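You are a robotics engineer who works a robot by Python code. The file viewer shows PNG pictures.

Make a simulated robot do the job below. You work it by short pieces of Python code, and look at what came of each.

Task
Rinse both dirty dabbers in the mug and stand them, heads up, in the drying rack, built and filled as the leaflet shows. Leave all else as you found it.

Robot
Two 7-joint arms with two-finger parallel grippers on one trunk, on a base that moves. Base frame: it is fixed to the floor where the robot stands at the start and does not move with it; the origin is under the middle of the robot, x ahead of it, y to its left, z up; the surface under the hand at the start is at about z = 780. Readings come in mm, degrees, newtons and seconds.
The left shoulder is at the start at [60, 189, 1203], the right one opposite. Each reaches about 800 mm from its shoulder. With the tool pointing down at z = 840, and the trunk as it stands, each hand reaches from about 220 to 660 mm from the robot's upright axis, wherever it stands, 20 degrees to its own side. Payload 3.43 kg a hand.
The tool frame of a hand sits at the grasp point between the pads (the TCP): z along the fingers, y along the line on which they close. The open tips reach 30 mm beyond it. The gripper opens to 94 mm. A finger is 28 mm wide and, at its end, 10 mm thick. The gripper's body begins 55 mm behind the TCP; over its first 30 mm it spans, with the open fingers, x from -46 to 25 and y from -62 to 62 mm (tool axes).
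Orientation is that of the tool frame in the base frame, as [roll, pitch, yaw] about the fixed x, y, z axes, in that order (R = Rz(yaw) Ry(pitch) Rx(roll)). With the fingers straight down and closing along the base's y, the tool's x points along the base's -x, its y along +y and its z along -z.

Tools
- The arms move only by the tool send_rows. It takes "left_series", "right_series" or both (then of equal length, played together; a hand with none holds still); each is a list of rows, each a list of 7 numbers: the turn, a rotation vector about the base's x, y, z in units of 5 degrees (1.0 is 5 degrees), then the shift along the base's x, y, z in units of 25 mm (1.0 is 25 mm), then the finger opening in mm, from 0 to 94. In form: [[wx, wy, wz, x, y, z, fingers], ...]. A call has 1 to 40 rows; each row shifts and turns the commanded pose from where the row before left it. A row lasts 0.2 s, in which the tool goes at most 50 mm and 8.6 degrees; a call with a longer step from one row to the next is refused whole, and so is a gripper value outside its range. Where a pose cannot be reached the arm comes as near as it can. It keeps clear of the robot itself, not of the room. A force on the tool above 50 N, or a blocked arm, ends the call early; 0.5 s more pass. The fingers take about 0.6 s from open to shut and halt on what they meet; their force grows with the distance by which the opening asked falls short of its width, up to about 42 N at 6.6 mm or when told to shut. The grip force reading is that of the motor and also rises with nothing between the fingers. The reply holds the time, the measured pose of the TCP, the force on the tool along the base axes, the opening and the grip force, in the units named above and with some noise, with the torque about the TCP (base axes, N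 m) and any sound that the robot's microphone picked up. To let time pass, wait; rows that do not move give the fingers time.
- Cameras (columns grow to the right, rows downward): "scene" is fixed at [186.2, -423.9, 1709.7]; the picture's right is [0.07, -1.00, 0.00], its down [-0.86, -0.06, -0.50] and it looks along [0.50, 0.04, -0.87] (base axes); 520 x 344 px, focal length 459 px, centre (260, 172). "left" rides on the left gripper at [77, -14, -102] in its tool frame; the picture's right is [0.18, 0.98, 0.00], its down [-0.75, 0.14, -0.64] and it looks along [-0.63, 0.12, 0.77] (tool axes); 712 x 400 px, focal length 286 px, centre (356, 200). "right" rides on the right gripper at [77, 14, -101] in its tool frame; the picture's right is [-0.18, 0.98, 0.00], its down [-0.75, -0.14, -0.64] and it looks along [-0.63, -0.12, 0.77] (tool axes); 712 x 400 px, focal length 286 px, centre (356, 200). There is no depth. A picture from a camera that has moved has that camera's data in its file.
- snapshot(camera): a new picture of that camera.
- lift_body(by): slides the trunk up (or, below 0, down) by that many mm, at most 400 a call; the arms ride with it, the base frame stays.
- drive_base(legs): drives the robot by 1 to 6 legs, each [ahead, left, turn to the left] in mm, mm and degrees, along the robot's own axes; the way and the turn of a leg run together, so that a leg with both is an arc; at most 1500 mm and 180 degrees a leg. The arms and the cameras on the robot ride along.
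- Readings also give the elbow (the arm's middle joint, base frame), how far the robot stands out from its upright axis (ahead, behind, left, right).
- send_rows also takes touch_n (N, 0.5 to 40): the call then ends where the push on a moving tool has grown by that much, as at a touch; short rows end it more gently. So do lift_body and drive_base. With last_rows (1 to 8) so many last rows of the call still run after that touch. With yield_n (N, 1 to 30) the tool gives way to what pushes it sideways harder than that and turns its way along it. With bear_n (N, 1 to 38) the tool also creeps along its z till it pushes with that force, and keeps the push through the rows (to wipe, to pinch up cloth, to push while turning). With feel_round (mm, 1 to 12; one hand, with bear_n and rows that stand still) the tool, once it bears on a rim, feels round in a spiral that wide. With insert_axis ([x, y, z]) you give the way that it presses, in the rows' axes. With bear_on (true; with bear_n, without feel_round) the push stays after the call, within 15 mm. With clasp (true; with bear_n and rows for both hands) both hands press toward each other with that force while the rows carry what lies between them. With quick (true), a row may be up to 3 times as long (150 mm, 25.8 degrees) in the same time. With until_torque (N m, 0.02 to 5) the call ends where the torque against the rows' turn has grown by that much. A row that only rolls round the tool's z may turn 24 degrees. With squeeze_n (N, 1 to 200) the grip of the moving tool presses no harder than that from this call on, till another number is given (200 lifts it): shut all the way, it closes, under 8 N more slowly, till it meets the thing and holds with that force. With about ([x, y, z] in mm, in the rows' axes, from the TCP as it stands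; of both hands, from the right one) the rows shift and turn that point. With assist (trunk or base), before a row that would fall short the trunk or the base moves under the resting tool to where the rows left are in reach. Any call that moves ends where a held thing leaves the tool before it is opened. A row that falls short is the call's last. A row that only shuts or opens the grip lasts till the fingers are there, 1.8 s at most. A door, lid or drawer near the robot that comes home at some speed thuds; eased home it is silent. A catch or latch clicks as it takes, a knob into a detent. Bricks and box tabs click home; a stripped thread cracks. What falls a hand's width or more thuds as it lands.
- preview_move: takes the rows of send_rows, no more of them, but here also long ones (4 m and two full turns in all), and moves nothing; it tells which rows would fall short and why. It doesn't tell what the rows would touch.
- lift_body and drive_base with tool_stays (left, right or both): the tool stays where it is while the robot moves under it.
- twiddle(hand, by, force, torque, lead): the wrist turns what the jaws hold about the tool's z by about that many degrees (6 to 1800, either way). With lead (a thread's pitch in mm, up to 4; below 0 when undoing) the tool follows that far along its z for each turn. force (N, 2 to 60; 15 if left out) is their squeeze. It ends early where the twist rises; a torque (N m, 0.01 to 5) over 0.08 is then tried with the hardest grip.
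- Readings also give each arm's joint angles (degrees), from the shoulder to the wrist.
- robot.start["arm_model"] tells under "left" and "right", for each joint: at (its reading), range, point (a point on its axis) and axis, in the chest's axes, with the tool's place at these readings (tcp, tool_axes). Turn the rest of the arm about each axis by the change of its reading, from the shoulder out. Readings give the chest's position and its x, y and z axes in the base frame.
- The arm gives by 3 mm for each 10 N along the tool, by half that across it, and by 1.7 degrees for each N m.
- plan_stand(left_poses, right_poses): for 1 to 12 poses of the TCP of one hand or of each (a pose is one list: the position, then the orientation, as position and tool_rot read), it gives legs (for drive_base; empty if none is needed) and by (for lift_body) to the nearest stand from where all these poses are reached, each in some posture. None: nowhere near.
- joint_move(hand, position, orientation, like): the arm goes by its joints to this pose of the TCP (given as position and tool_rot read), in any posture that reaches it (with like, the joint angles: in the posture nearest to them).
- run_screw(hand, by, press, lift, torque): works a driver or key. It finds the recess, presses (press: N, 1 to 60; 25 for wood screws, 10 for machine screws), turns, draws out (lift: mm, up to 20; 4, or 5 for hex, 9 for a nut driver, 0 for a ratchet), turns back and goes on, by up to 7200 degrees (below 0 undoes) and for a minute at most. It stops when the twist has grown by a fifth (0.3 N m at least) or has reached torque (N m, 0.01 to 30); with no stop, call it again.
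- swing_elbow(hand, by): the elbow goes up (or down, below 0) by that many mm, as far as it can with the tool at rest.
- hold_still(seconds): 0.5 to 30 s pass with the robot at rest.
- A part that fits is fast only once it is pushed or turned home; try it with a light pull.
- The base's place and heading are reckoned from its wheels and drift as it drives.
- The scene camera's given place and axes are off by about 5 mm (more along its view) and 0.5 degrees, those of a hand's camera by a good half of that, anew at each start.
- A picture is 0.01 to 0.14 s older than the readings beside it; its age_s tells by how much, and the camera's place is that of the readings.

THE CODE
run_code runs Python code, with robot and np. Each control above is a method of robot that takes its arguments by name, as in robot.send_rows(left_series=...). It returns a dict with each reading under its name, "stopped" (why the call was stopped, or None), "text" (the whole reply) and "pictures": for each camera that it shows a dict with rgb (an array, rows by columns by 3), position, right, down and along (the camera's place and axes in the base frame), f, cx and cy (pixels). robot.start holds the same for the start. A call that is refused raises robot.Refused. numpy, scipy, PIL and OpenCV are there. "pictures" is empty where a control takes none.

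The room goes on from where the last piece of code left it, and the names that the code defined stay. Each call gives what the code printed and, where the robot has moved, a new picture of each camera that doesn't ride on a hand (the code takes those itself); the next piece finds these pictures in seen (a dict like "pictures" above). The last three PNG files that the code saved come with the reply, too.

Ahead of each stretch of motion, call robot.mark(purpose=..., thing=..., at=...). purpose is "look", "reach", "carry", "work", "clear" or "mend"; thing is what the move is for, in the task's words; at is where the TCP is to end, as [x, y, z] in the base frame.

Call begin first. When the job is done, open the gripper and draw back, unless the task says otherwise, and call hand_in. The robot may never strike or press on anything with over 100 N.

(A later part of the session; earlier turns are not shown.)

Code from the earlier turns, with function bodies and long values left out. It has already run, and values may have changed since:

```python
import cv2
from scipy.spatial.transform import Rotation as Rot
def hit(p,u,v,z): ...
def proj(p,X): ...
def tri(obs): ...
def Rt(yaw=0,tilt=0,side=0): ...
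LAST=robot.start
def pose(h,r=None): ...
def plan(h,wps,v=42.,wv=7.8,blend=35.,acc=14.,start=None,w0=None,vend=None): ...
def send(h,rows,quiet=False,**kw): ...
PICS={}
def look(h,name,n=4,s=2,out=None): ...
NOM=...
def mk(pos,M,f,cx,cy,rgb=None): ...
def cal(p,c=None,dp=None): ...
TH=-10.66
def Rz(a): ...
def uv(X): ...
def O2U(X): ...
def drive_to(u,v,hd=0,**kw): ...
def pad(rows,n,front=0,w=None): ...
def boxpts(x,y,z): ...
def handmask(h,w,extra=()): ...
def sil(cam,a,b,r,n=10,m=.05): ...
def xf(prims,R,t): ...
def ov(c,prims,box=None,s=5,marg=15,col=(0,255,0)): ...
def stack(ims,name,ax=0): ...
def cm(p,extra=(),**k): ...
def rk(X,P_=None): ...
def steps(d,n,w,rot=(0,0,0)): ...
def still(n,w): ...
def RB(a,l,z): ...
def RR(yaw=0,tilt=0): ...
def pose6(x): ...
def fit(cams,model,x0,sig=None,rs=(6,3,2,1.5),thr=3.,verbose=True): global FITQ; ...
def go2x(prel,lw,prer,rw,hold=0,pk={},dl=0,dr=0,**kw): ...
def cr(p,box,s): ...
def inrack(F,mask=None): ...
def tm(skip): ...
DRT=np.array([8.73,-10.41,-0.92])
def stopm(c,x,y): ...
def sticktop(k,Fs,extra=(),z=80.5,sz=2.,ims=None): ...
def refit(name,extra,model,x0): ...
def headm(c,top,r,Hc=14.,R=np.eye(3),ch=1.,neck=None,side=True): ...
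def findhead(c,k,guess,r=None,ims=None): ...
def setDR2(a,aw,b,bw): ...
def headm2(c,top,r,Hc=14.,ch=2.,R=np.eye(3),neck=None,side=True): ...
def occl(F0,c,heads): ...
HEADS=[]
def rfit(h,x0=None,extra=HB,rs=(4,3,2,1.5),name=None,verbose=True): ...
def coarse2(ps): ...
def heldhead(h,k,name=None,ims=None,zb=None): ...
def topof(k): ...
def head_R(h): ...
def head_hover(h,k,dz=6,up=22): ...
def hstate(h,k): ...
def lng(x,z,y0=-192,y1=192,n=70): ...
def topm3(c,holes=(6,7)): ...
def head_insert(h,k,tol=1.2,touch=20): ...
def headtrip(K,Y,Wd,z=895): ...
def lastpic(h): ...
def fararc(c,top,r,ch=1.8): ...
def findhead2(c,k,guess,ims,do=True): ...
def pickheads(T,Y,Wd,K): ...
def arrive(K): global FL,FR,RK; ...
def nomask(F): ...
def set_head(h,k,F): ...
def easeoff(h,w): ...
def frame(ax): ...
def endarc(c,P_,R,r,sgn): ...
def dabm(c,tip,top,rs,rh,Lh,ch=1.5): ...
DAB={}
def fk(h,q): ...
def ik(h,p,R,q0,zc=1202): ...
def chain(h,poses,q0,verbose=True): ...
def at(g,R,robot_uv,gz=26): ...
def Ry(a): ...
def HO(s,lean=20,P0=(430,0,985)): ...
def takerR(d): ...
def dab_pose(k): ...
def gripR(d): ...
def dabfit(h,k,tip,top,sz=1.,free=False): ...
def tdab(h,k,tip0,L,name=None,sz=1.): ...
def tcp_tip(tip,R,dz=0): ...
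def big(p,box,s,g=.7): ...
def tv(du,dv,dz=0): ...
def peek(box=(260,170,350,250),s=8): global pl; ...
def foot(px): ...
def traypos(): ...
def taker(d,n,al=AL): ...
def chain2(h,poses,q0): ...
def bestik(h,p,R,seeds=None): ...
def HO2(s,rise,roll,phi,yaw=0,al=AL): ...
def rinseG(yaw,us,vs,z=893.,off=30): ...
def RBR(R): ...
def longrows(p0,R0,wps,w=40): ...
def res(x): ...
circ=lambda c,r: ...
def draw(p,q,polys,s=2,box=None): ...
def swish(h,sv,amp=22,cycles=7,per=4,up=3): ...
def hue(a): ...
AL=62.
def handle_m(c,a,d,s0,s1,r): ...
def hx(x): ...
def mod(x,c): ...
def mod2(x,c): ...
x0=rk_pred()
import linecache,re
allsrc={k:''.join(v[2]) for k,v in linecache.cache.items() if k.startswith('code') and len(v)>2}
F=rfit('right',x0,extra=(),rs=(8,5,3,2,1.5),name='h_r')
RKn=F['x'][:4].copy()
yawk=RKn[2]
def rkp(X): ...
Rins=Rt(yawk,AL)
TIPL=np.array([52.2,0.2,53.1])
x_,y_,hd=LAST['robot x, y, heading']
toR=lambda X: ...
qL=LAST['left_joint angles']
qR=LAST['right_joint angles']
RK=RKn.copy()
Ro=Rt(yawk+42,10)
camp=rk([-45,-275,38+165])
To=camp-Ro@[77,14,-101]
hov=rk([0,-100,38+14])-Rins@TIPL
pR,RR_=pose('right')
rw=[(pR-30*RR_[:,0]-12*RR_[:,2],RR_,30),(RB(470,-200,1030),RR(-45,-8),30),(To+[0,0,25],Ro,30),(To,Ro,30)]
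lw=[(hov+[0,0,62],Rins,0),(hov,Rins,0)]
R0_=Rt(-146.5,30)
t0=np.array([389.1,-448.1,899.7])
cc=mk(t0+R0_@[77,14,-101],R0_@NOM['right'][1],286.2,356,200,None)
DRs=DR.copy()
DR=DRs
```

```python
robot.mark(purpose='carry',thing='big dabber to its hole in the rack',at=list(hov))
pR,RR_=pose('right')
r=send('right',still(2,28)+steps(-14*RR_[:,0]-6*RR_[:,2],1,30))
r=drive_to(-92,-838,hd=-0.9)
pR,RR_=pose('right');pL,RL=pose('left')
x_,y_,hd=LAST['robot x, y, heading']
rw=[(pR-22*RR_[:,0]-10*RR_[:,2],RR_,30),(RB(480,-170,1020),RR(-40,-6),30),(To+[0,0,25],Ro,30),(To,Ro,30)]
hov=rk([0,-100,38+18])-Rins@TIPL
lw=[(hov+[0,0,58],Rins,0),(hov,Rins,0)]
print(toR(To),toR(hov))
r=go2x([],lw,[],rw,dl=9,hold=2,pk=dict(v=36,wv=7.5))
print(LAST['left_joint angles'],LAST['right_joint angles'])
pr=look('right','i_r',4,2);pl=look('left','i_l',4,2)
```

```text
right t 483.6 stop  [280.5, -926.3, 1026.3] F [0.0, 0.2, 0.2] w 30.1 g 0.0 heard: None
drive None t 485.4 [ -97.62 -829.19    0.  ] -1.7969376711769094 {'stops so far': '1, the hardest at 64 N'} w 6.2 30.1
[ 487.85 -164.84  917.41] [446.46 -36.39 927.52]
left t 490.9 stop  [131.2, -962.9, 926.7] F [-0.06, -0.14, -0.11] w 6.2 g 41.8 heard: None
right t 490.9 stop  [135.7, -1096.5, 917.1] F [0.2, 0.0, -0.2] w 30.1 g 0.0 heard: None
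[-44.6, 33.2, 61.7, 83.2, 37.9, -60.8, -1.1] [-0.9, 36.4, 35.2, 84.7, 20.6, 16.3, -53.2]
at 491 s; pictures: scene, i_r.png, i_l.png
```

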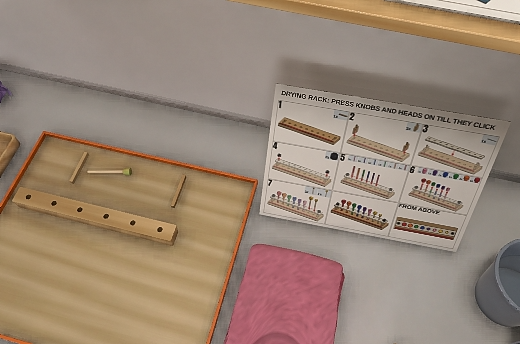

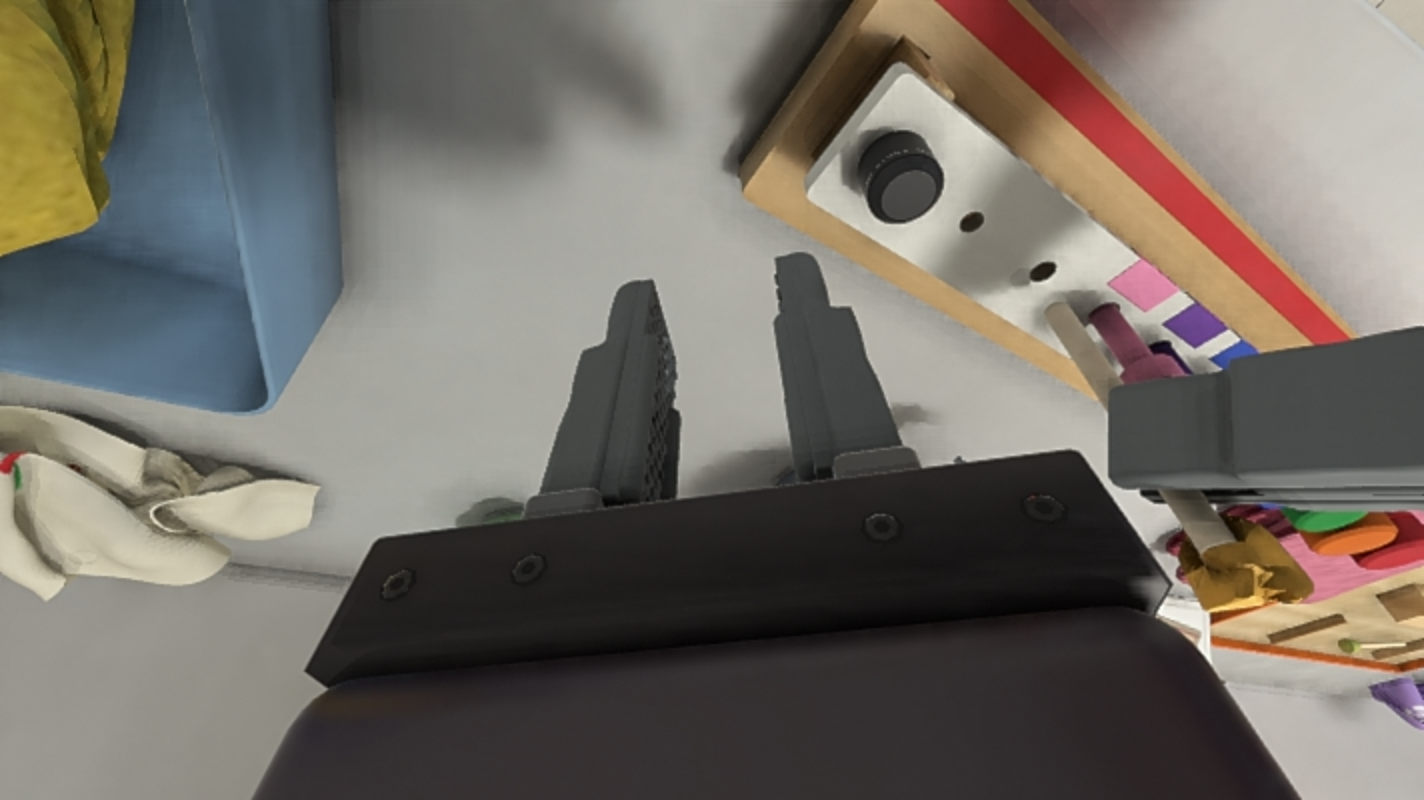

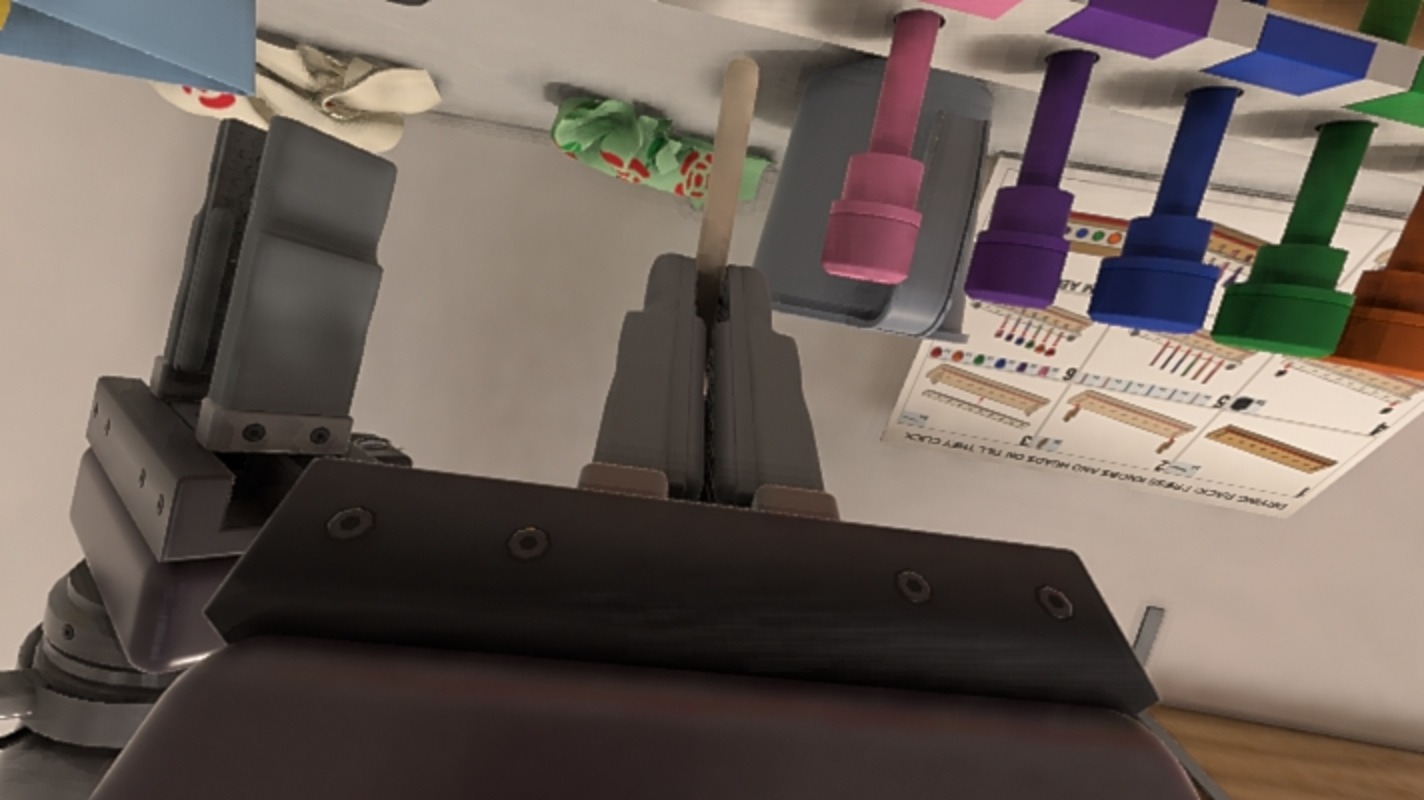

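```python
def handboxes(h):
    p,R=pose(h);w=LAST[h+'_width']/2
    B=[boxpts((-16,16),(-w-22,w+22),(-55,32)),boxpts((-48,27),(-64,64),(-200,-53))]
    return [b@R.T+p for b in B]
def wmask(c,B):
    m=np.zeros((400,712),np.uint8)
    for W in B:
        W=W[(W-c['position'])@c['along']>15]
        if len(W)>2: cv2.fillConvexPoly(m,cv2.convexHull(np.clip(np.round(proj(c,W)),-5000,5000).astype(np.int32)),1)
    return m>0
def rfit2(h,name,x0,rs=(4,3,2,1.5),holes=(6,7),B=[],sig=(3,3,.6,1.2,.25,.25)):
    c=cm(PICS[name]);c2=dict(c);o='left' if h=='right' else 'right'
    c2['mask']=c['mask']|occl(x0,c,HEADS)|wmask(c,handboxes(o)+B)
    x=fit([c2],lambda x,c:xf(topm3(c,holes),*pose6(x)),np.r_[x0[:4],0,0],sig=sig,rs=rs);R,t=pose6(x)
    return dict(c=c,x=x,R=R,t=t,pr=xf(topm3(c,holes),R,t))
cr_=cal(PICS['i_r']);h6=hit(cr_,1043/2,271/2,838.5);h7=hit(cr_,972/2,222/2,838.5);print(h6-rk([0,-100,38]),h7-rk([0,-140,38]))
x0=RK.copy();x0[:2]+=(h6-rk([0,-100,38]))[:2]
FR=rfit2('right','i_r',x0);FL=rfit2('left','i_l',FR['x'],rs=(6,4,3,2,1.5))
stack([ov(FR['c'],FR['pr'],box=(360,0,712,220),s=4),ov(FL['c'],FL['pr'],box=(320,0,712,110),s=4)],'a.png')
```

```text
[-2.09  1.1   0.  ] [-2.51  1.3   0.  ]
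fit [ 187.87 -880.47  -23.95  802.12   -0.17    0.83] n 335 med 0.16 inl 0.94
fit [ 188.74 -881.36  -24.19  801.56   -0.25    0.33] n 111 med 0.18 inl 0.96
at 491 s; pictures: a.png
```

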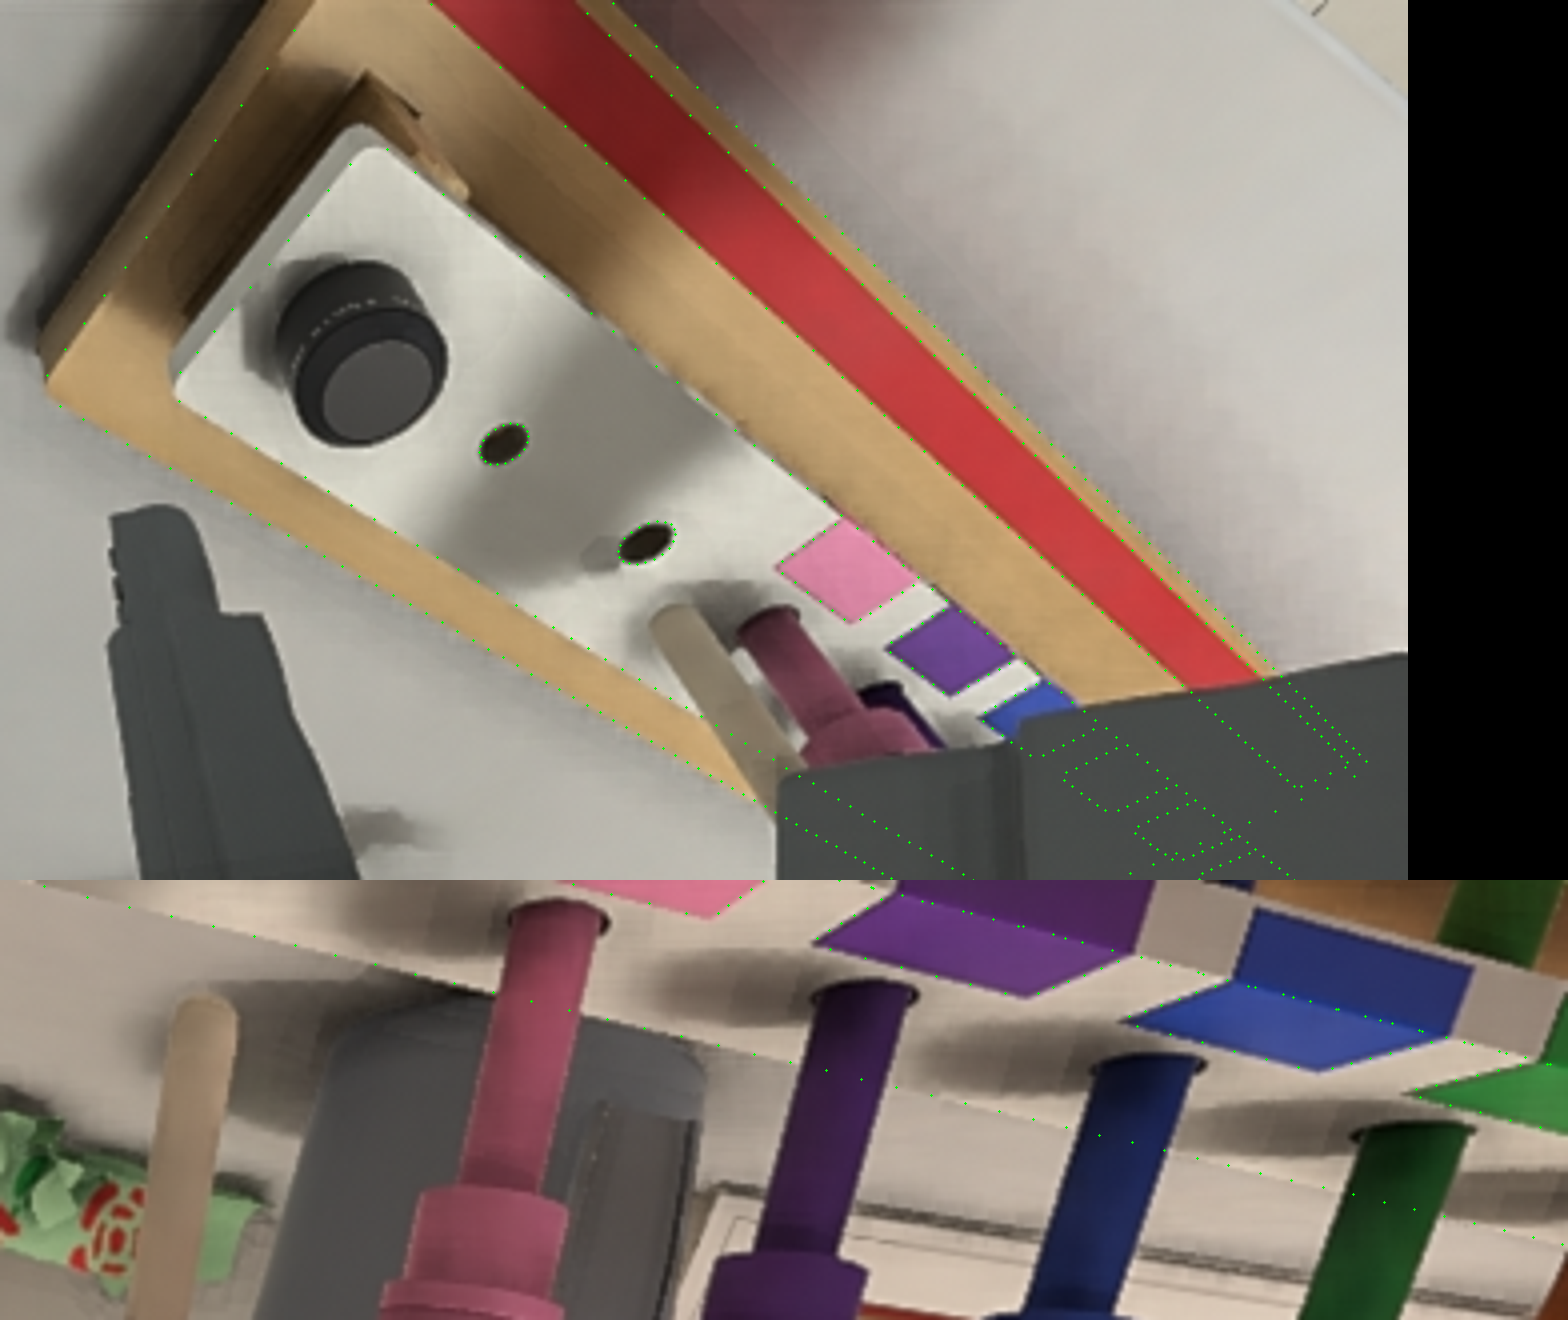

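```python
def capm(c,x,r,L):
    e=np.array(x[:3]);ax=Rot.from_euler('xy',x[3:5],degrees=True).as_matrix()[:,2];ce=e+r*ax
    v=ce-c['position'];v/=np.linalg.norm(v);e1=-(ax-v*(ax@v));e1/=np.linalg.norm(e1);e2=np.cross(v,e1)
    return sil(c,ce+1*ax,e+L*ax,r,16)+[circ(ce,r,9,-70,70,np.c_[e1,e2,v])]
def tipfit(h,Fs,x0,r,Ls,rs=(5,3,2,1.5)):
    cs={k:inrack(F_,handmask(k,LAST[k+'_width'])) for k,F_ in Fs.items()}
    for k in cs: cs[k]['L']=Ls[k]
    x=fit(list(cs.values()),lambda x,c:capm(c,x,r,c['L']),x0,sig=[3,3,3,2,2],rs=rs,thr=2.5)
    o=cs[h];ax=Rot.from_euler('xy',x[3:5],degrees=True).as_matrix()[:,2]
    print('tip in tool',o['R'].T@(x[:3]-o['tcp']),'axis',o['R'].T@ax)
    stack([ov(c,capm(c,x,r,c['L']),s=7) for c in cs.values()],'b.png',1)
    return x,cs
X,e=tri([(inrack(FL),741/2,66/2),(inrack(FR),1058/2,311/2)]);print(X,e)
xt,cs=tipfit('left',dict(left=FL,right=FR),np.r_[X-[0,0,3],0,0],4.,dict(left=42,right=30))
```

```text
[  3.11 -98.58  54.81] [array([0.4, 1.1]), array([-0.4, -0.6])]
fit [  3.75 -98.14  52.09   0.33  -1.9 ] n 82 med 0.1 inl 0.96
tip in tool [54.27  0.32 55.18] axis [-0.87 -0.   -0.49]
at 491 s; pictures: b.png
```

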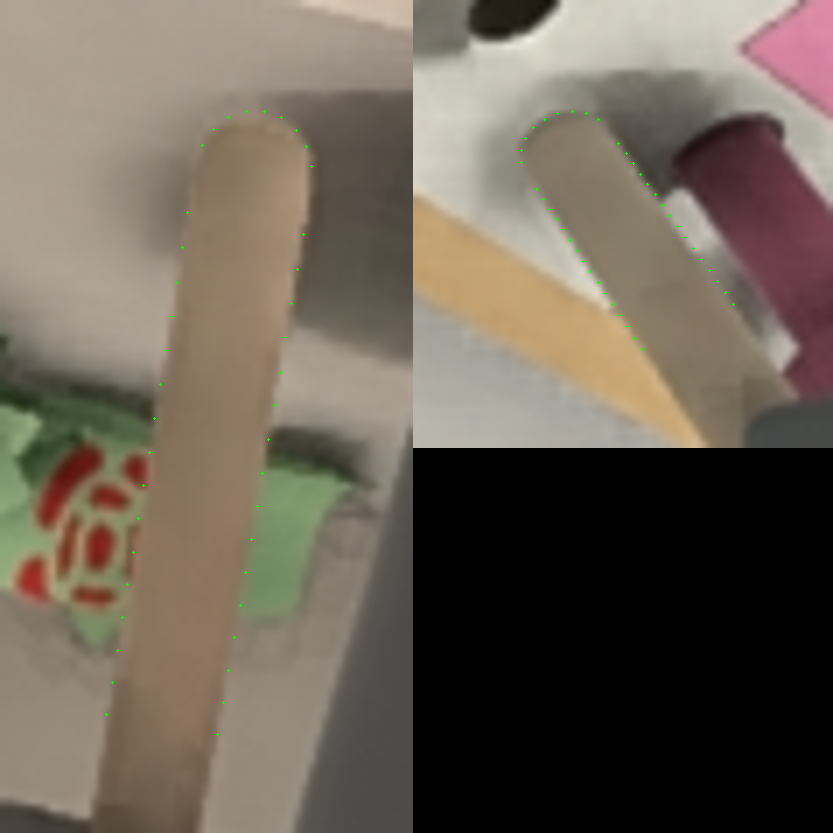

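```python
def aim(h,Fh,c,x,X):
    """pose for hand h so that the tip (rack frame x) comes upright to X"""
    Rk_=Fh['R'];Q=Rot.from_euler('xy',x[3:5],degrees=True).as_matrix().T
    new=np.asarray(X,float)+Q@(c['tcp']-x[:3]);return Rk_@(new-c['tcp']),np.degrees(Rot.from_matrix(Rk_@Q@Rk_.T).as_rotvec())
dp,rv=aim('left',FL,cs['left'],xt,[0,-100,40.5]);print(dp,rv)
robot.mark(purpose='carry',thing='big dabber into its hole in the rack',at=list(pose('left')[0]+dp-[0,0,45]))
r=send('left',steps(dp,3,0,rv)+still(2,0))
def meas(h,X,r_,Ls,x0):
    global FL,FR
    look('right','i_r',4,2,'x.png');look('left','i_l',4,2,'x.png')
    B=[(boxpts((-6,6),(X[1]-6,X[1]+6),(38,110)))@FR['R'].T+FR['t']]
    FR=rfit2('right','i_r',FR['x'],B=B);FL=rfit2('left','i_l',FL['x'],B=B)
    return tipfit(h,dict(left=FL,right=FR),x0,r_,Ls)
xt,cs=meas('left',[0,-100],4.,dict(left=42,right=30),np.array([0,-100,40.5,0,0]))
stack([cr(PICS['i_r'],(490,110,570,190),8)],'a.png')
```

```text
[ -1.85  -0.8  -10.82] [ 0.48  1.87 -0.01]
left t 492.0 stop  [129.9, -964.6, 917.7] F [-0.07, -0.07, 0.01] w 6.2 g 41.8 heard: None
fit [ 187.8  -880.47  -23.95  802.17   -0.17    0.83] n 271 med 0.15 inl 0.97
fit [ 190.02 -881.92  -23.99  801.85   -0.04   -0.18] n 120 med 0.1 inl 0.98
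fit [   0.12 -100.28   40.97    0.25   -0.1 ] n 82 med 0.15 inl 0.9
tip in tool [53.87  0.41 55.82] axis [-0.86 -0.01 -0.5 ]
at 492 s; pictures: scene, x.png, b.png, a.png
```

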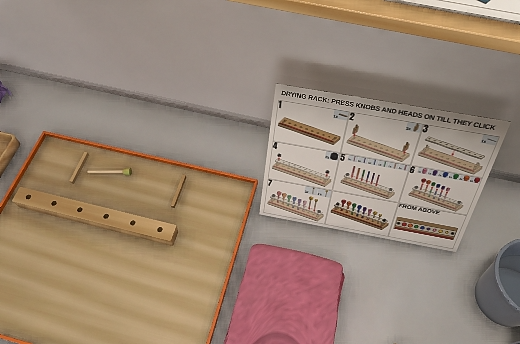

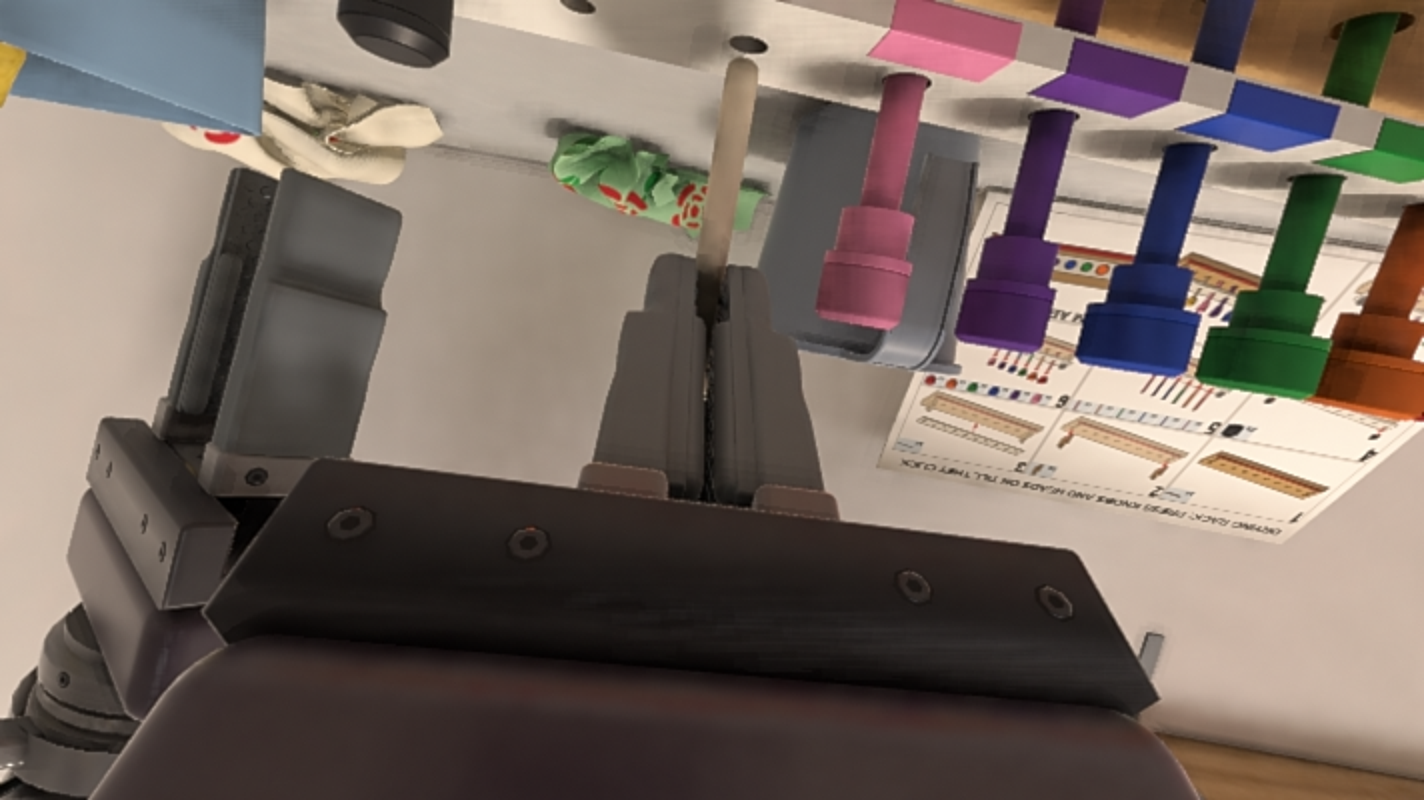

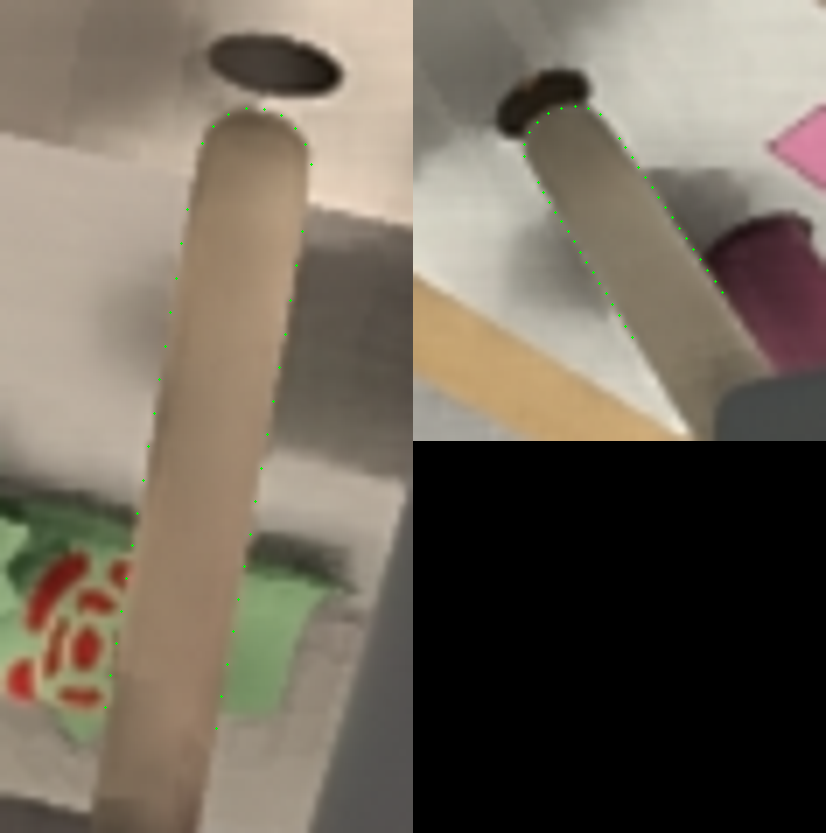

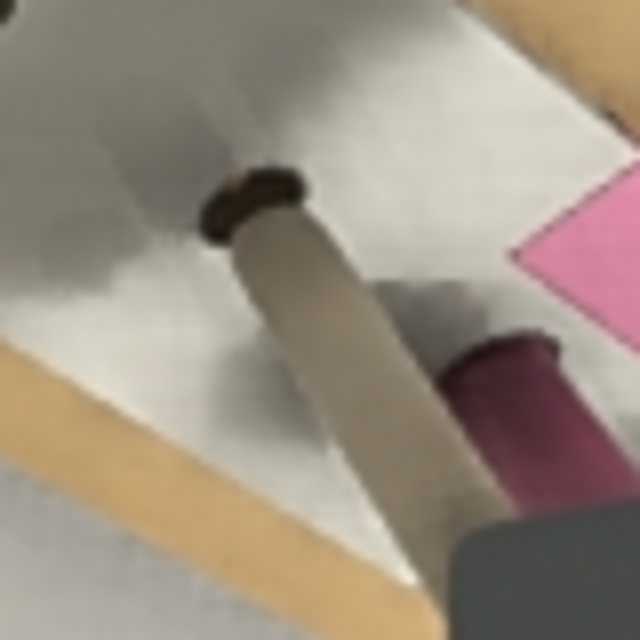

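```python
r=send('left',steps(FL['R']@[-0.1,0.25,-47.],12,0),touch_n=3)
pr=look('right','i_r',4,2);pl=look('left','i_l',4,2)
```

```text
left t 497.5 stop  [129.0, -963.3, 870.0] F [-0.6, 0.2, -0.3] w 6.2 g 41.9 heard: None
at 498 s; pictures: scene, i_r.png, i_l.png
```

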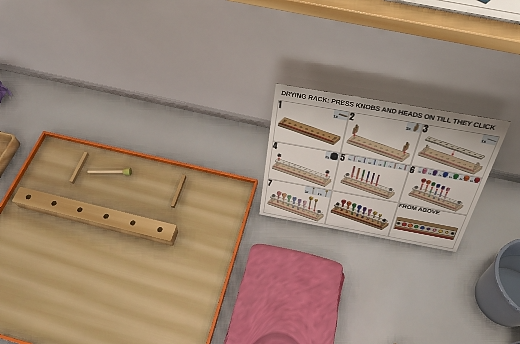

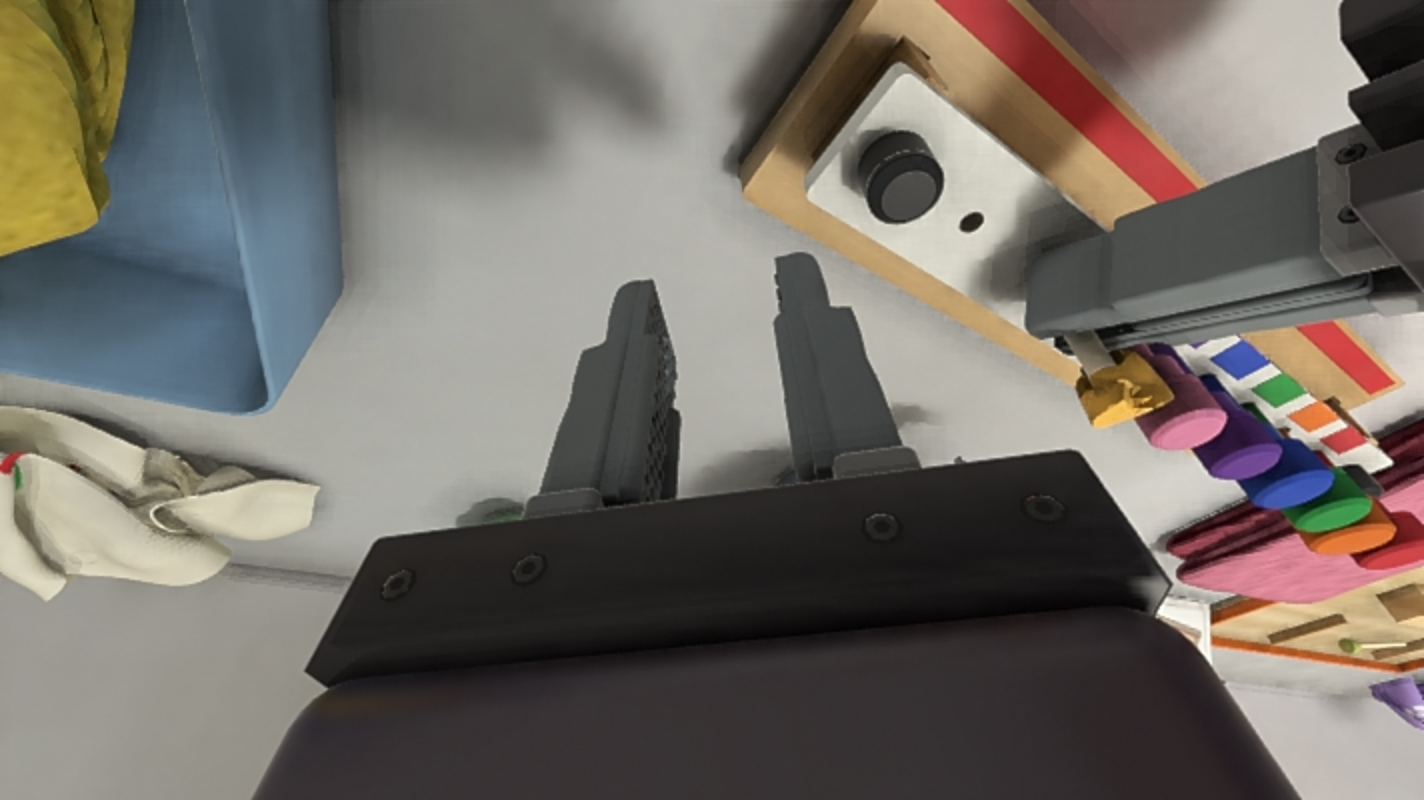

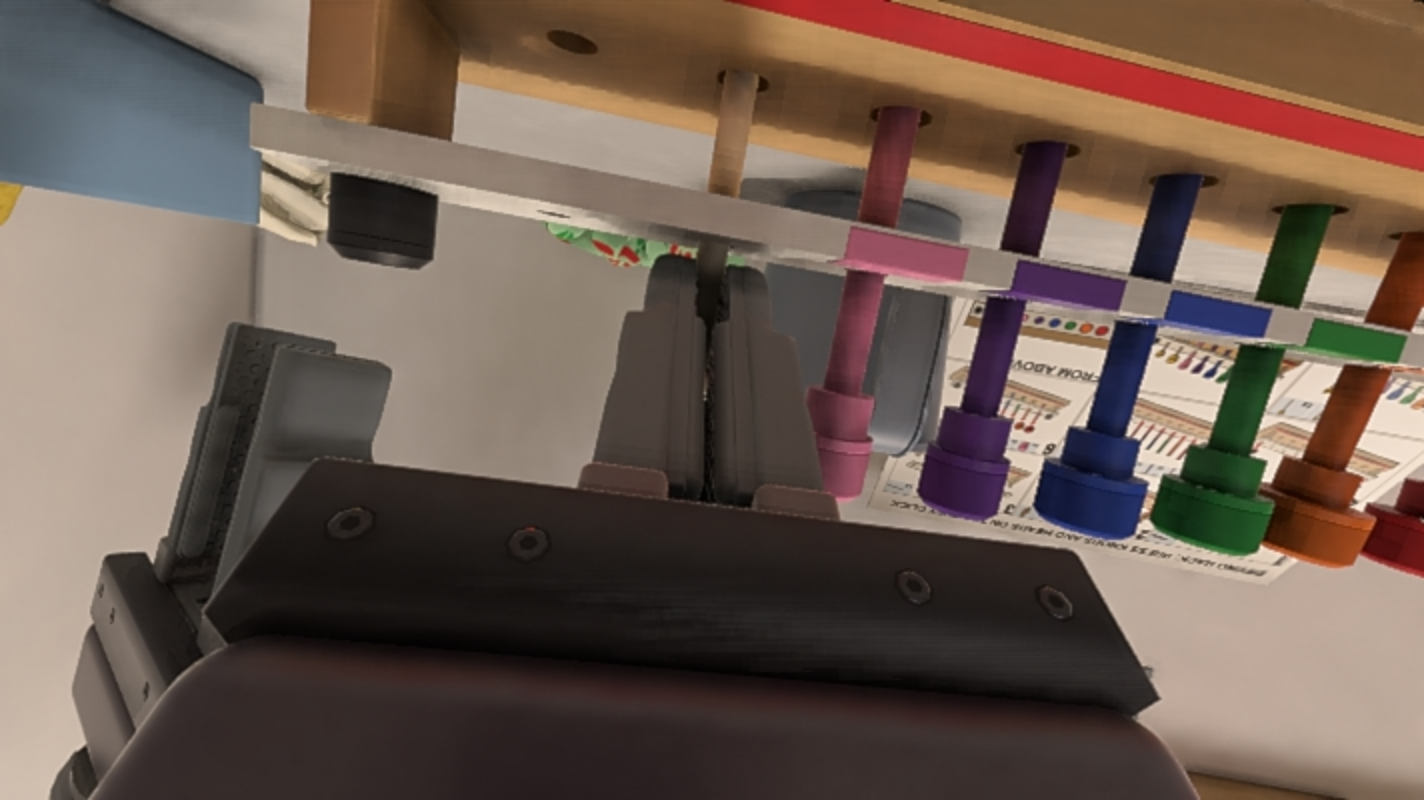

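```python
back=-FL['R'][:,0]
robot.mark(purpose='clear',thing='big dabber',at=list(pose('left')[0]+55*back+[0,0,8]))
r=send('left',still(2,16)+steps(8*back,1,16)+steps(16*back,1,16)+steps(20*back+[0,0,3],1,16)+steps(11*back+[0,0,5],1,16)+still(1,16))
pr=look('right','i_r',4,2);pl=look('left','i_l',4,2)
stack([cr(pr,(490,110,630,240),7),cr(pl,(310,20,450,250),4)[::-1,::-1]],'a.png',1)
```

```text
left t 499.5 stop  [79.6, -941.1, 878.2] F [-0.4, 0.2, 1.2] w 16.5 g 0.1 heard: None
at 499 s; pictures: scene, i_r.png, i_l.png, a.png
```

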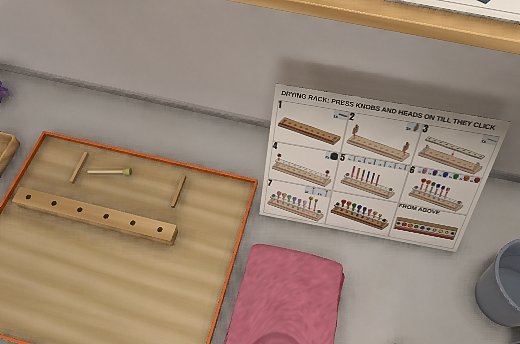

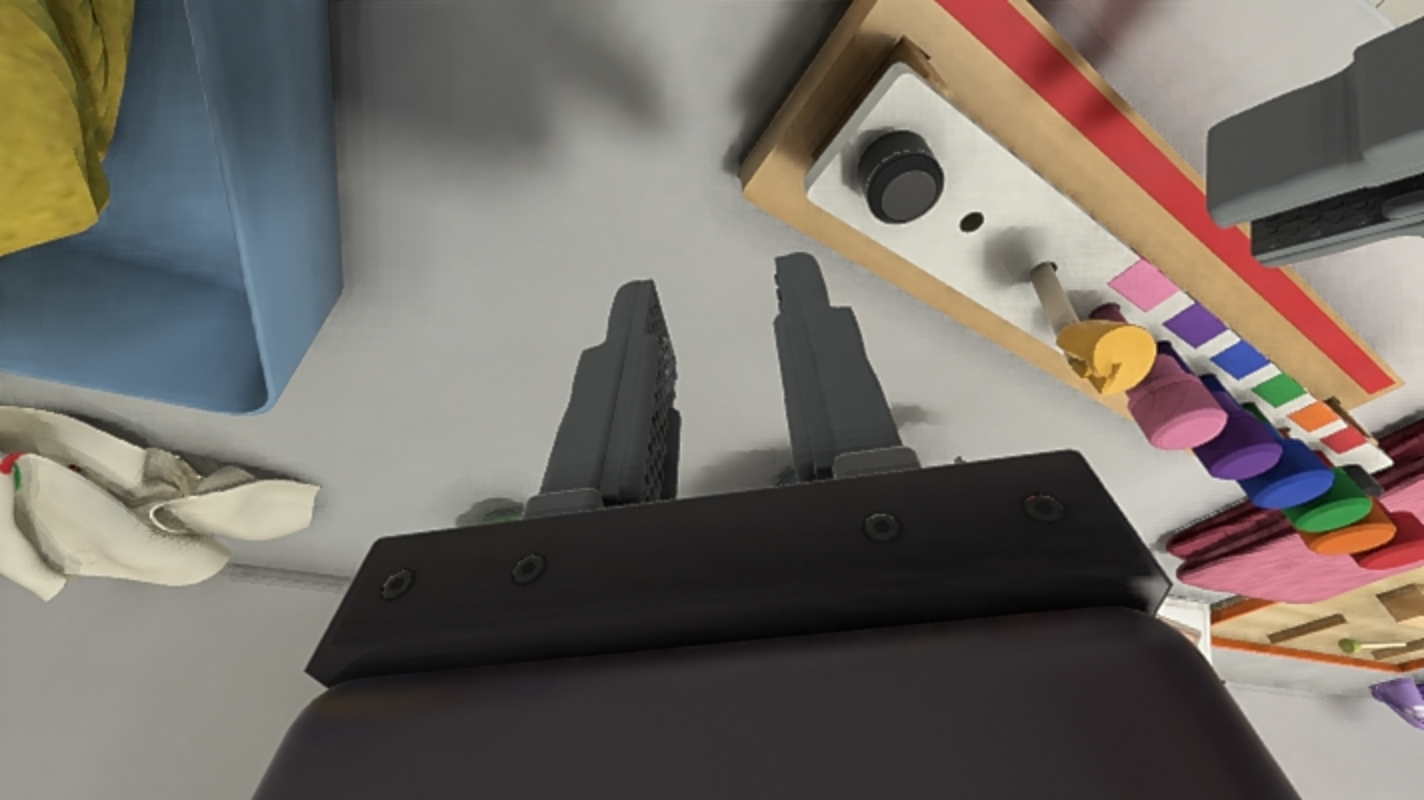

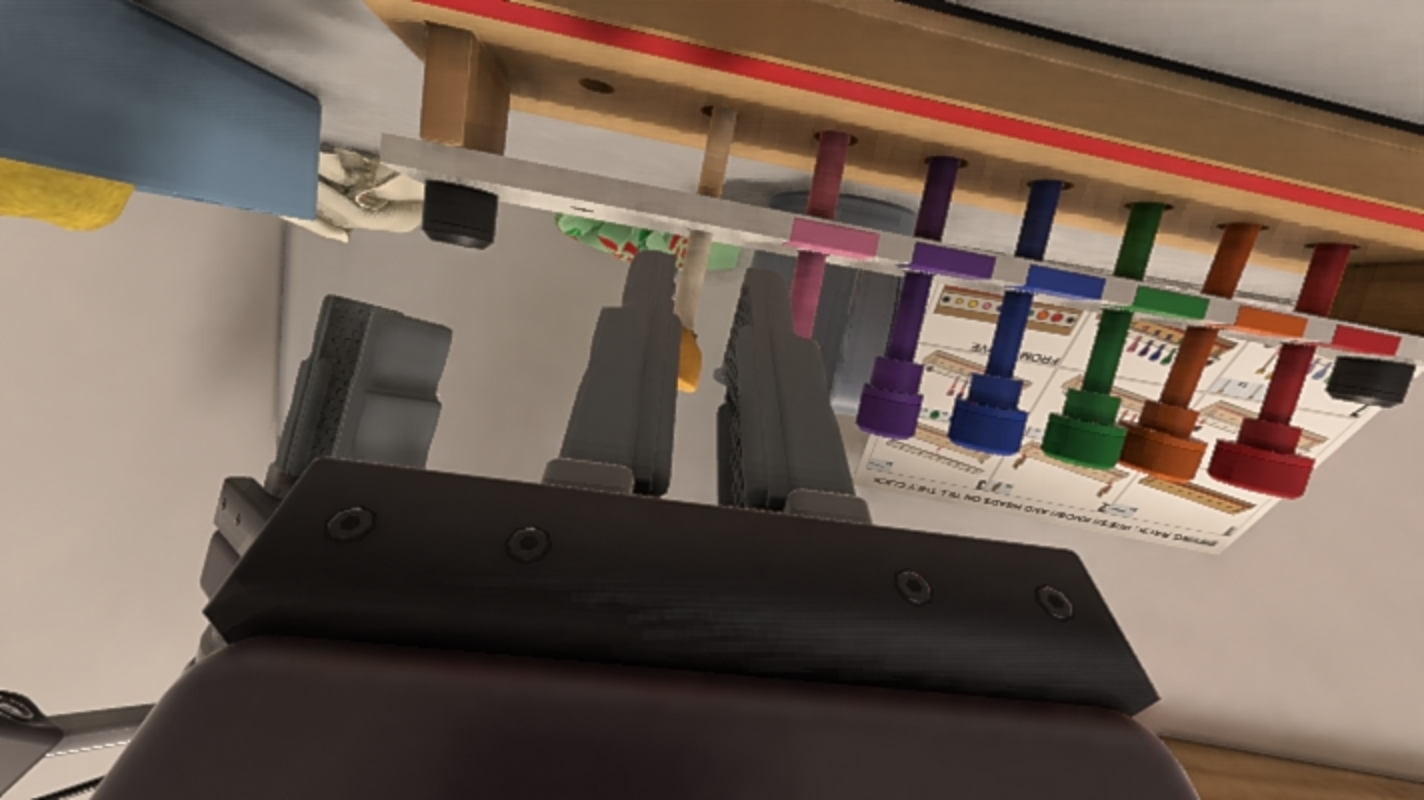

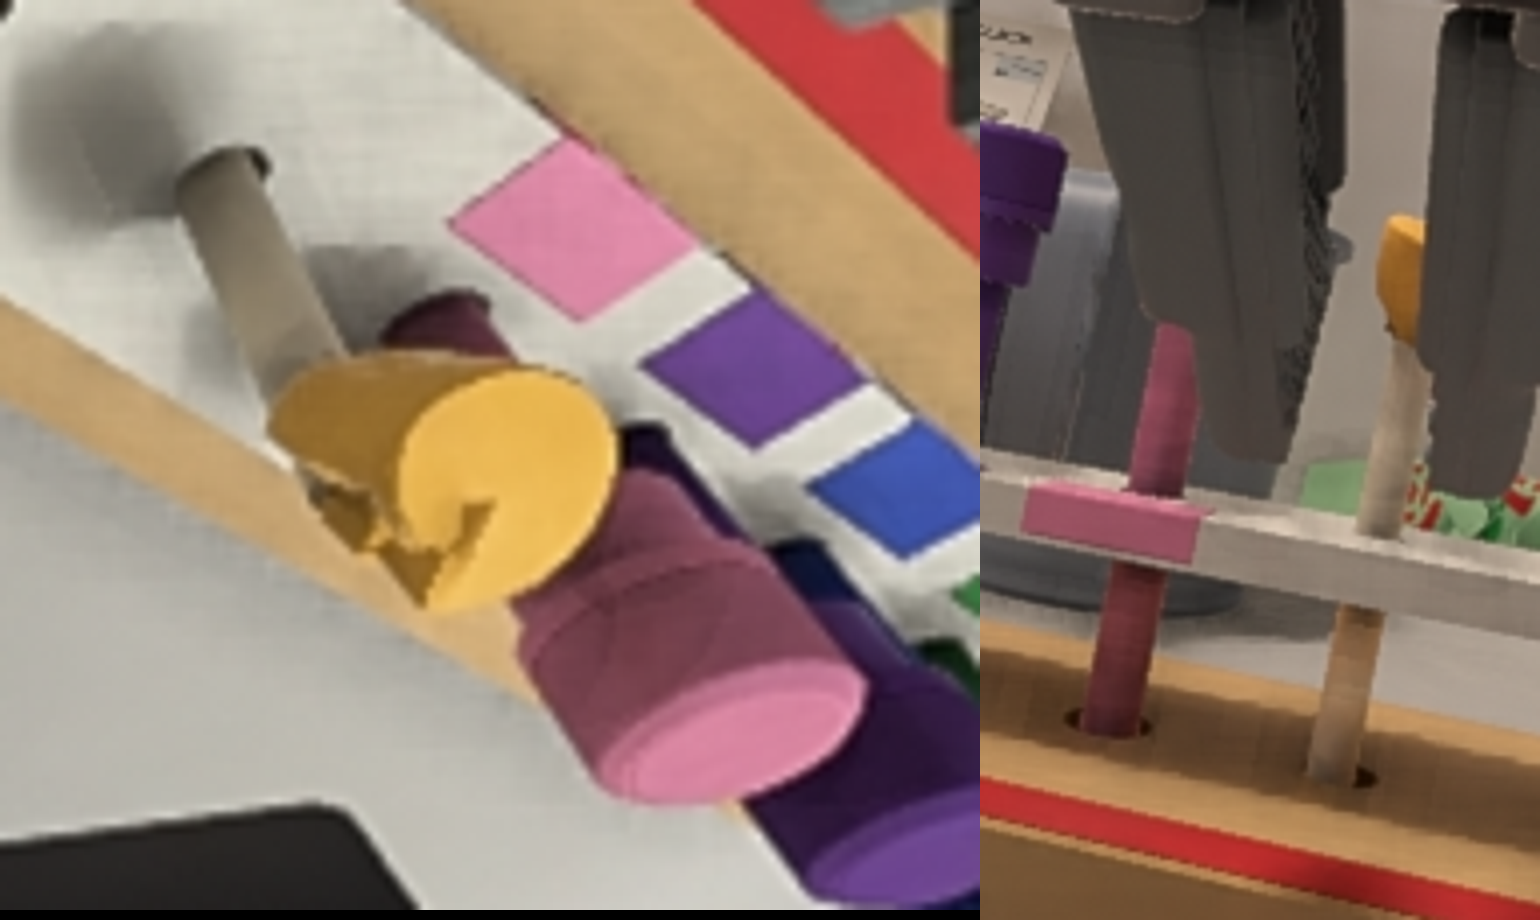

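```python
ps=look('scene','s2',10,2,'x.png');qs=cal(ps)
print(DAB)
tipW=hit(qs,87.5,172,791.5);topW=hit(qs,131.5,171.5,795.5);print(uv(tipW),uv(topW),np.linalg.norm(topW-tipW))
def endsW(x,L=102):
    a=np.array([np.cos(np.radians(x[2])),np.sin(np.radians(x[2])),0.042]);a/=np.linalg.norm(a);t=np.array([x[0],x[1],791.2]);return t,t+x[3]*a
yw=np.degrees(np.arctan2(*(topW-tipW)[[1,0]]))
x=fit([qs],lambda x,c:dabm(c,*endsW(x),2.9,7.5,15),np.r_[tipW[:2],yw,102],sig=[3,3,2,1.5],rs=(2,1.5,1.2))
tipW,topW=endsW(x);print(uv(tipW),uv(topW),x[2]-TH)
stack([ov(qs,dabm(qs,tipW,topW,2.9,7.5,15),box=(60,140,150,195),s=12)],'a.png')
for px in((72,182),(87,153)): print('rail',uv(hit(qs,*px,797)))
p0=pr;pr=look('right','i_r',4,2,'x.png');stack([cr(p0,(510,120,600,210),6),cr(pr,(510,120,600,210),6)],'b.png',1)
```

```text
{1: array([ 375.15, -242.37,  827.45,  453.87, -181.89,  793.06,    3.95,   10.5 ,   18.  ]), 2: array([665.49,  31.01, 792.72, 741.36, -36.77, 797.1 ,   2.9 ,   7.97,  16.08])}
[659.34 125.23 791.5 ] [684.5   26.98 795.5 ] 101.49003429829901
fit [671.55   0.32 -86.69 100.57] n 62 med 0.14 inl 0.84
[659.9  124.54 791.2 ] [684.16  27.03 795.42] -76.0316748869589
rail [624.25 144.37 797.  ]
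rail [703.34 145.47 797.  ]
at 499 s; pictures: a.png, x.png, b.png
```

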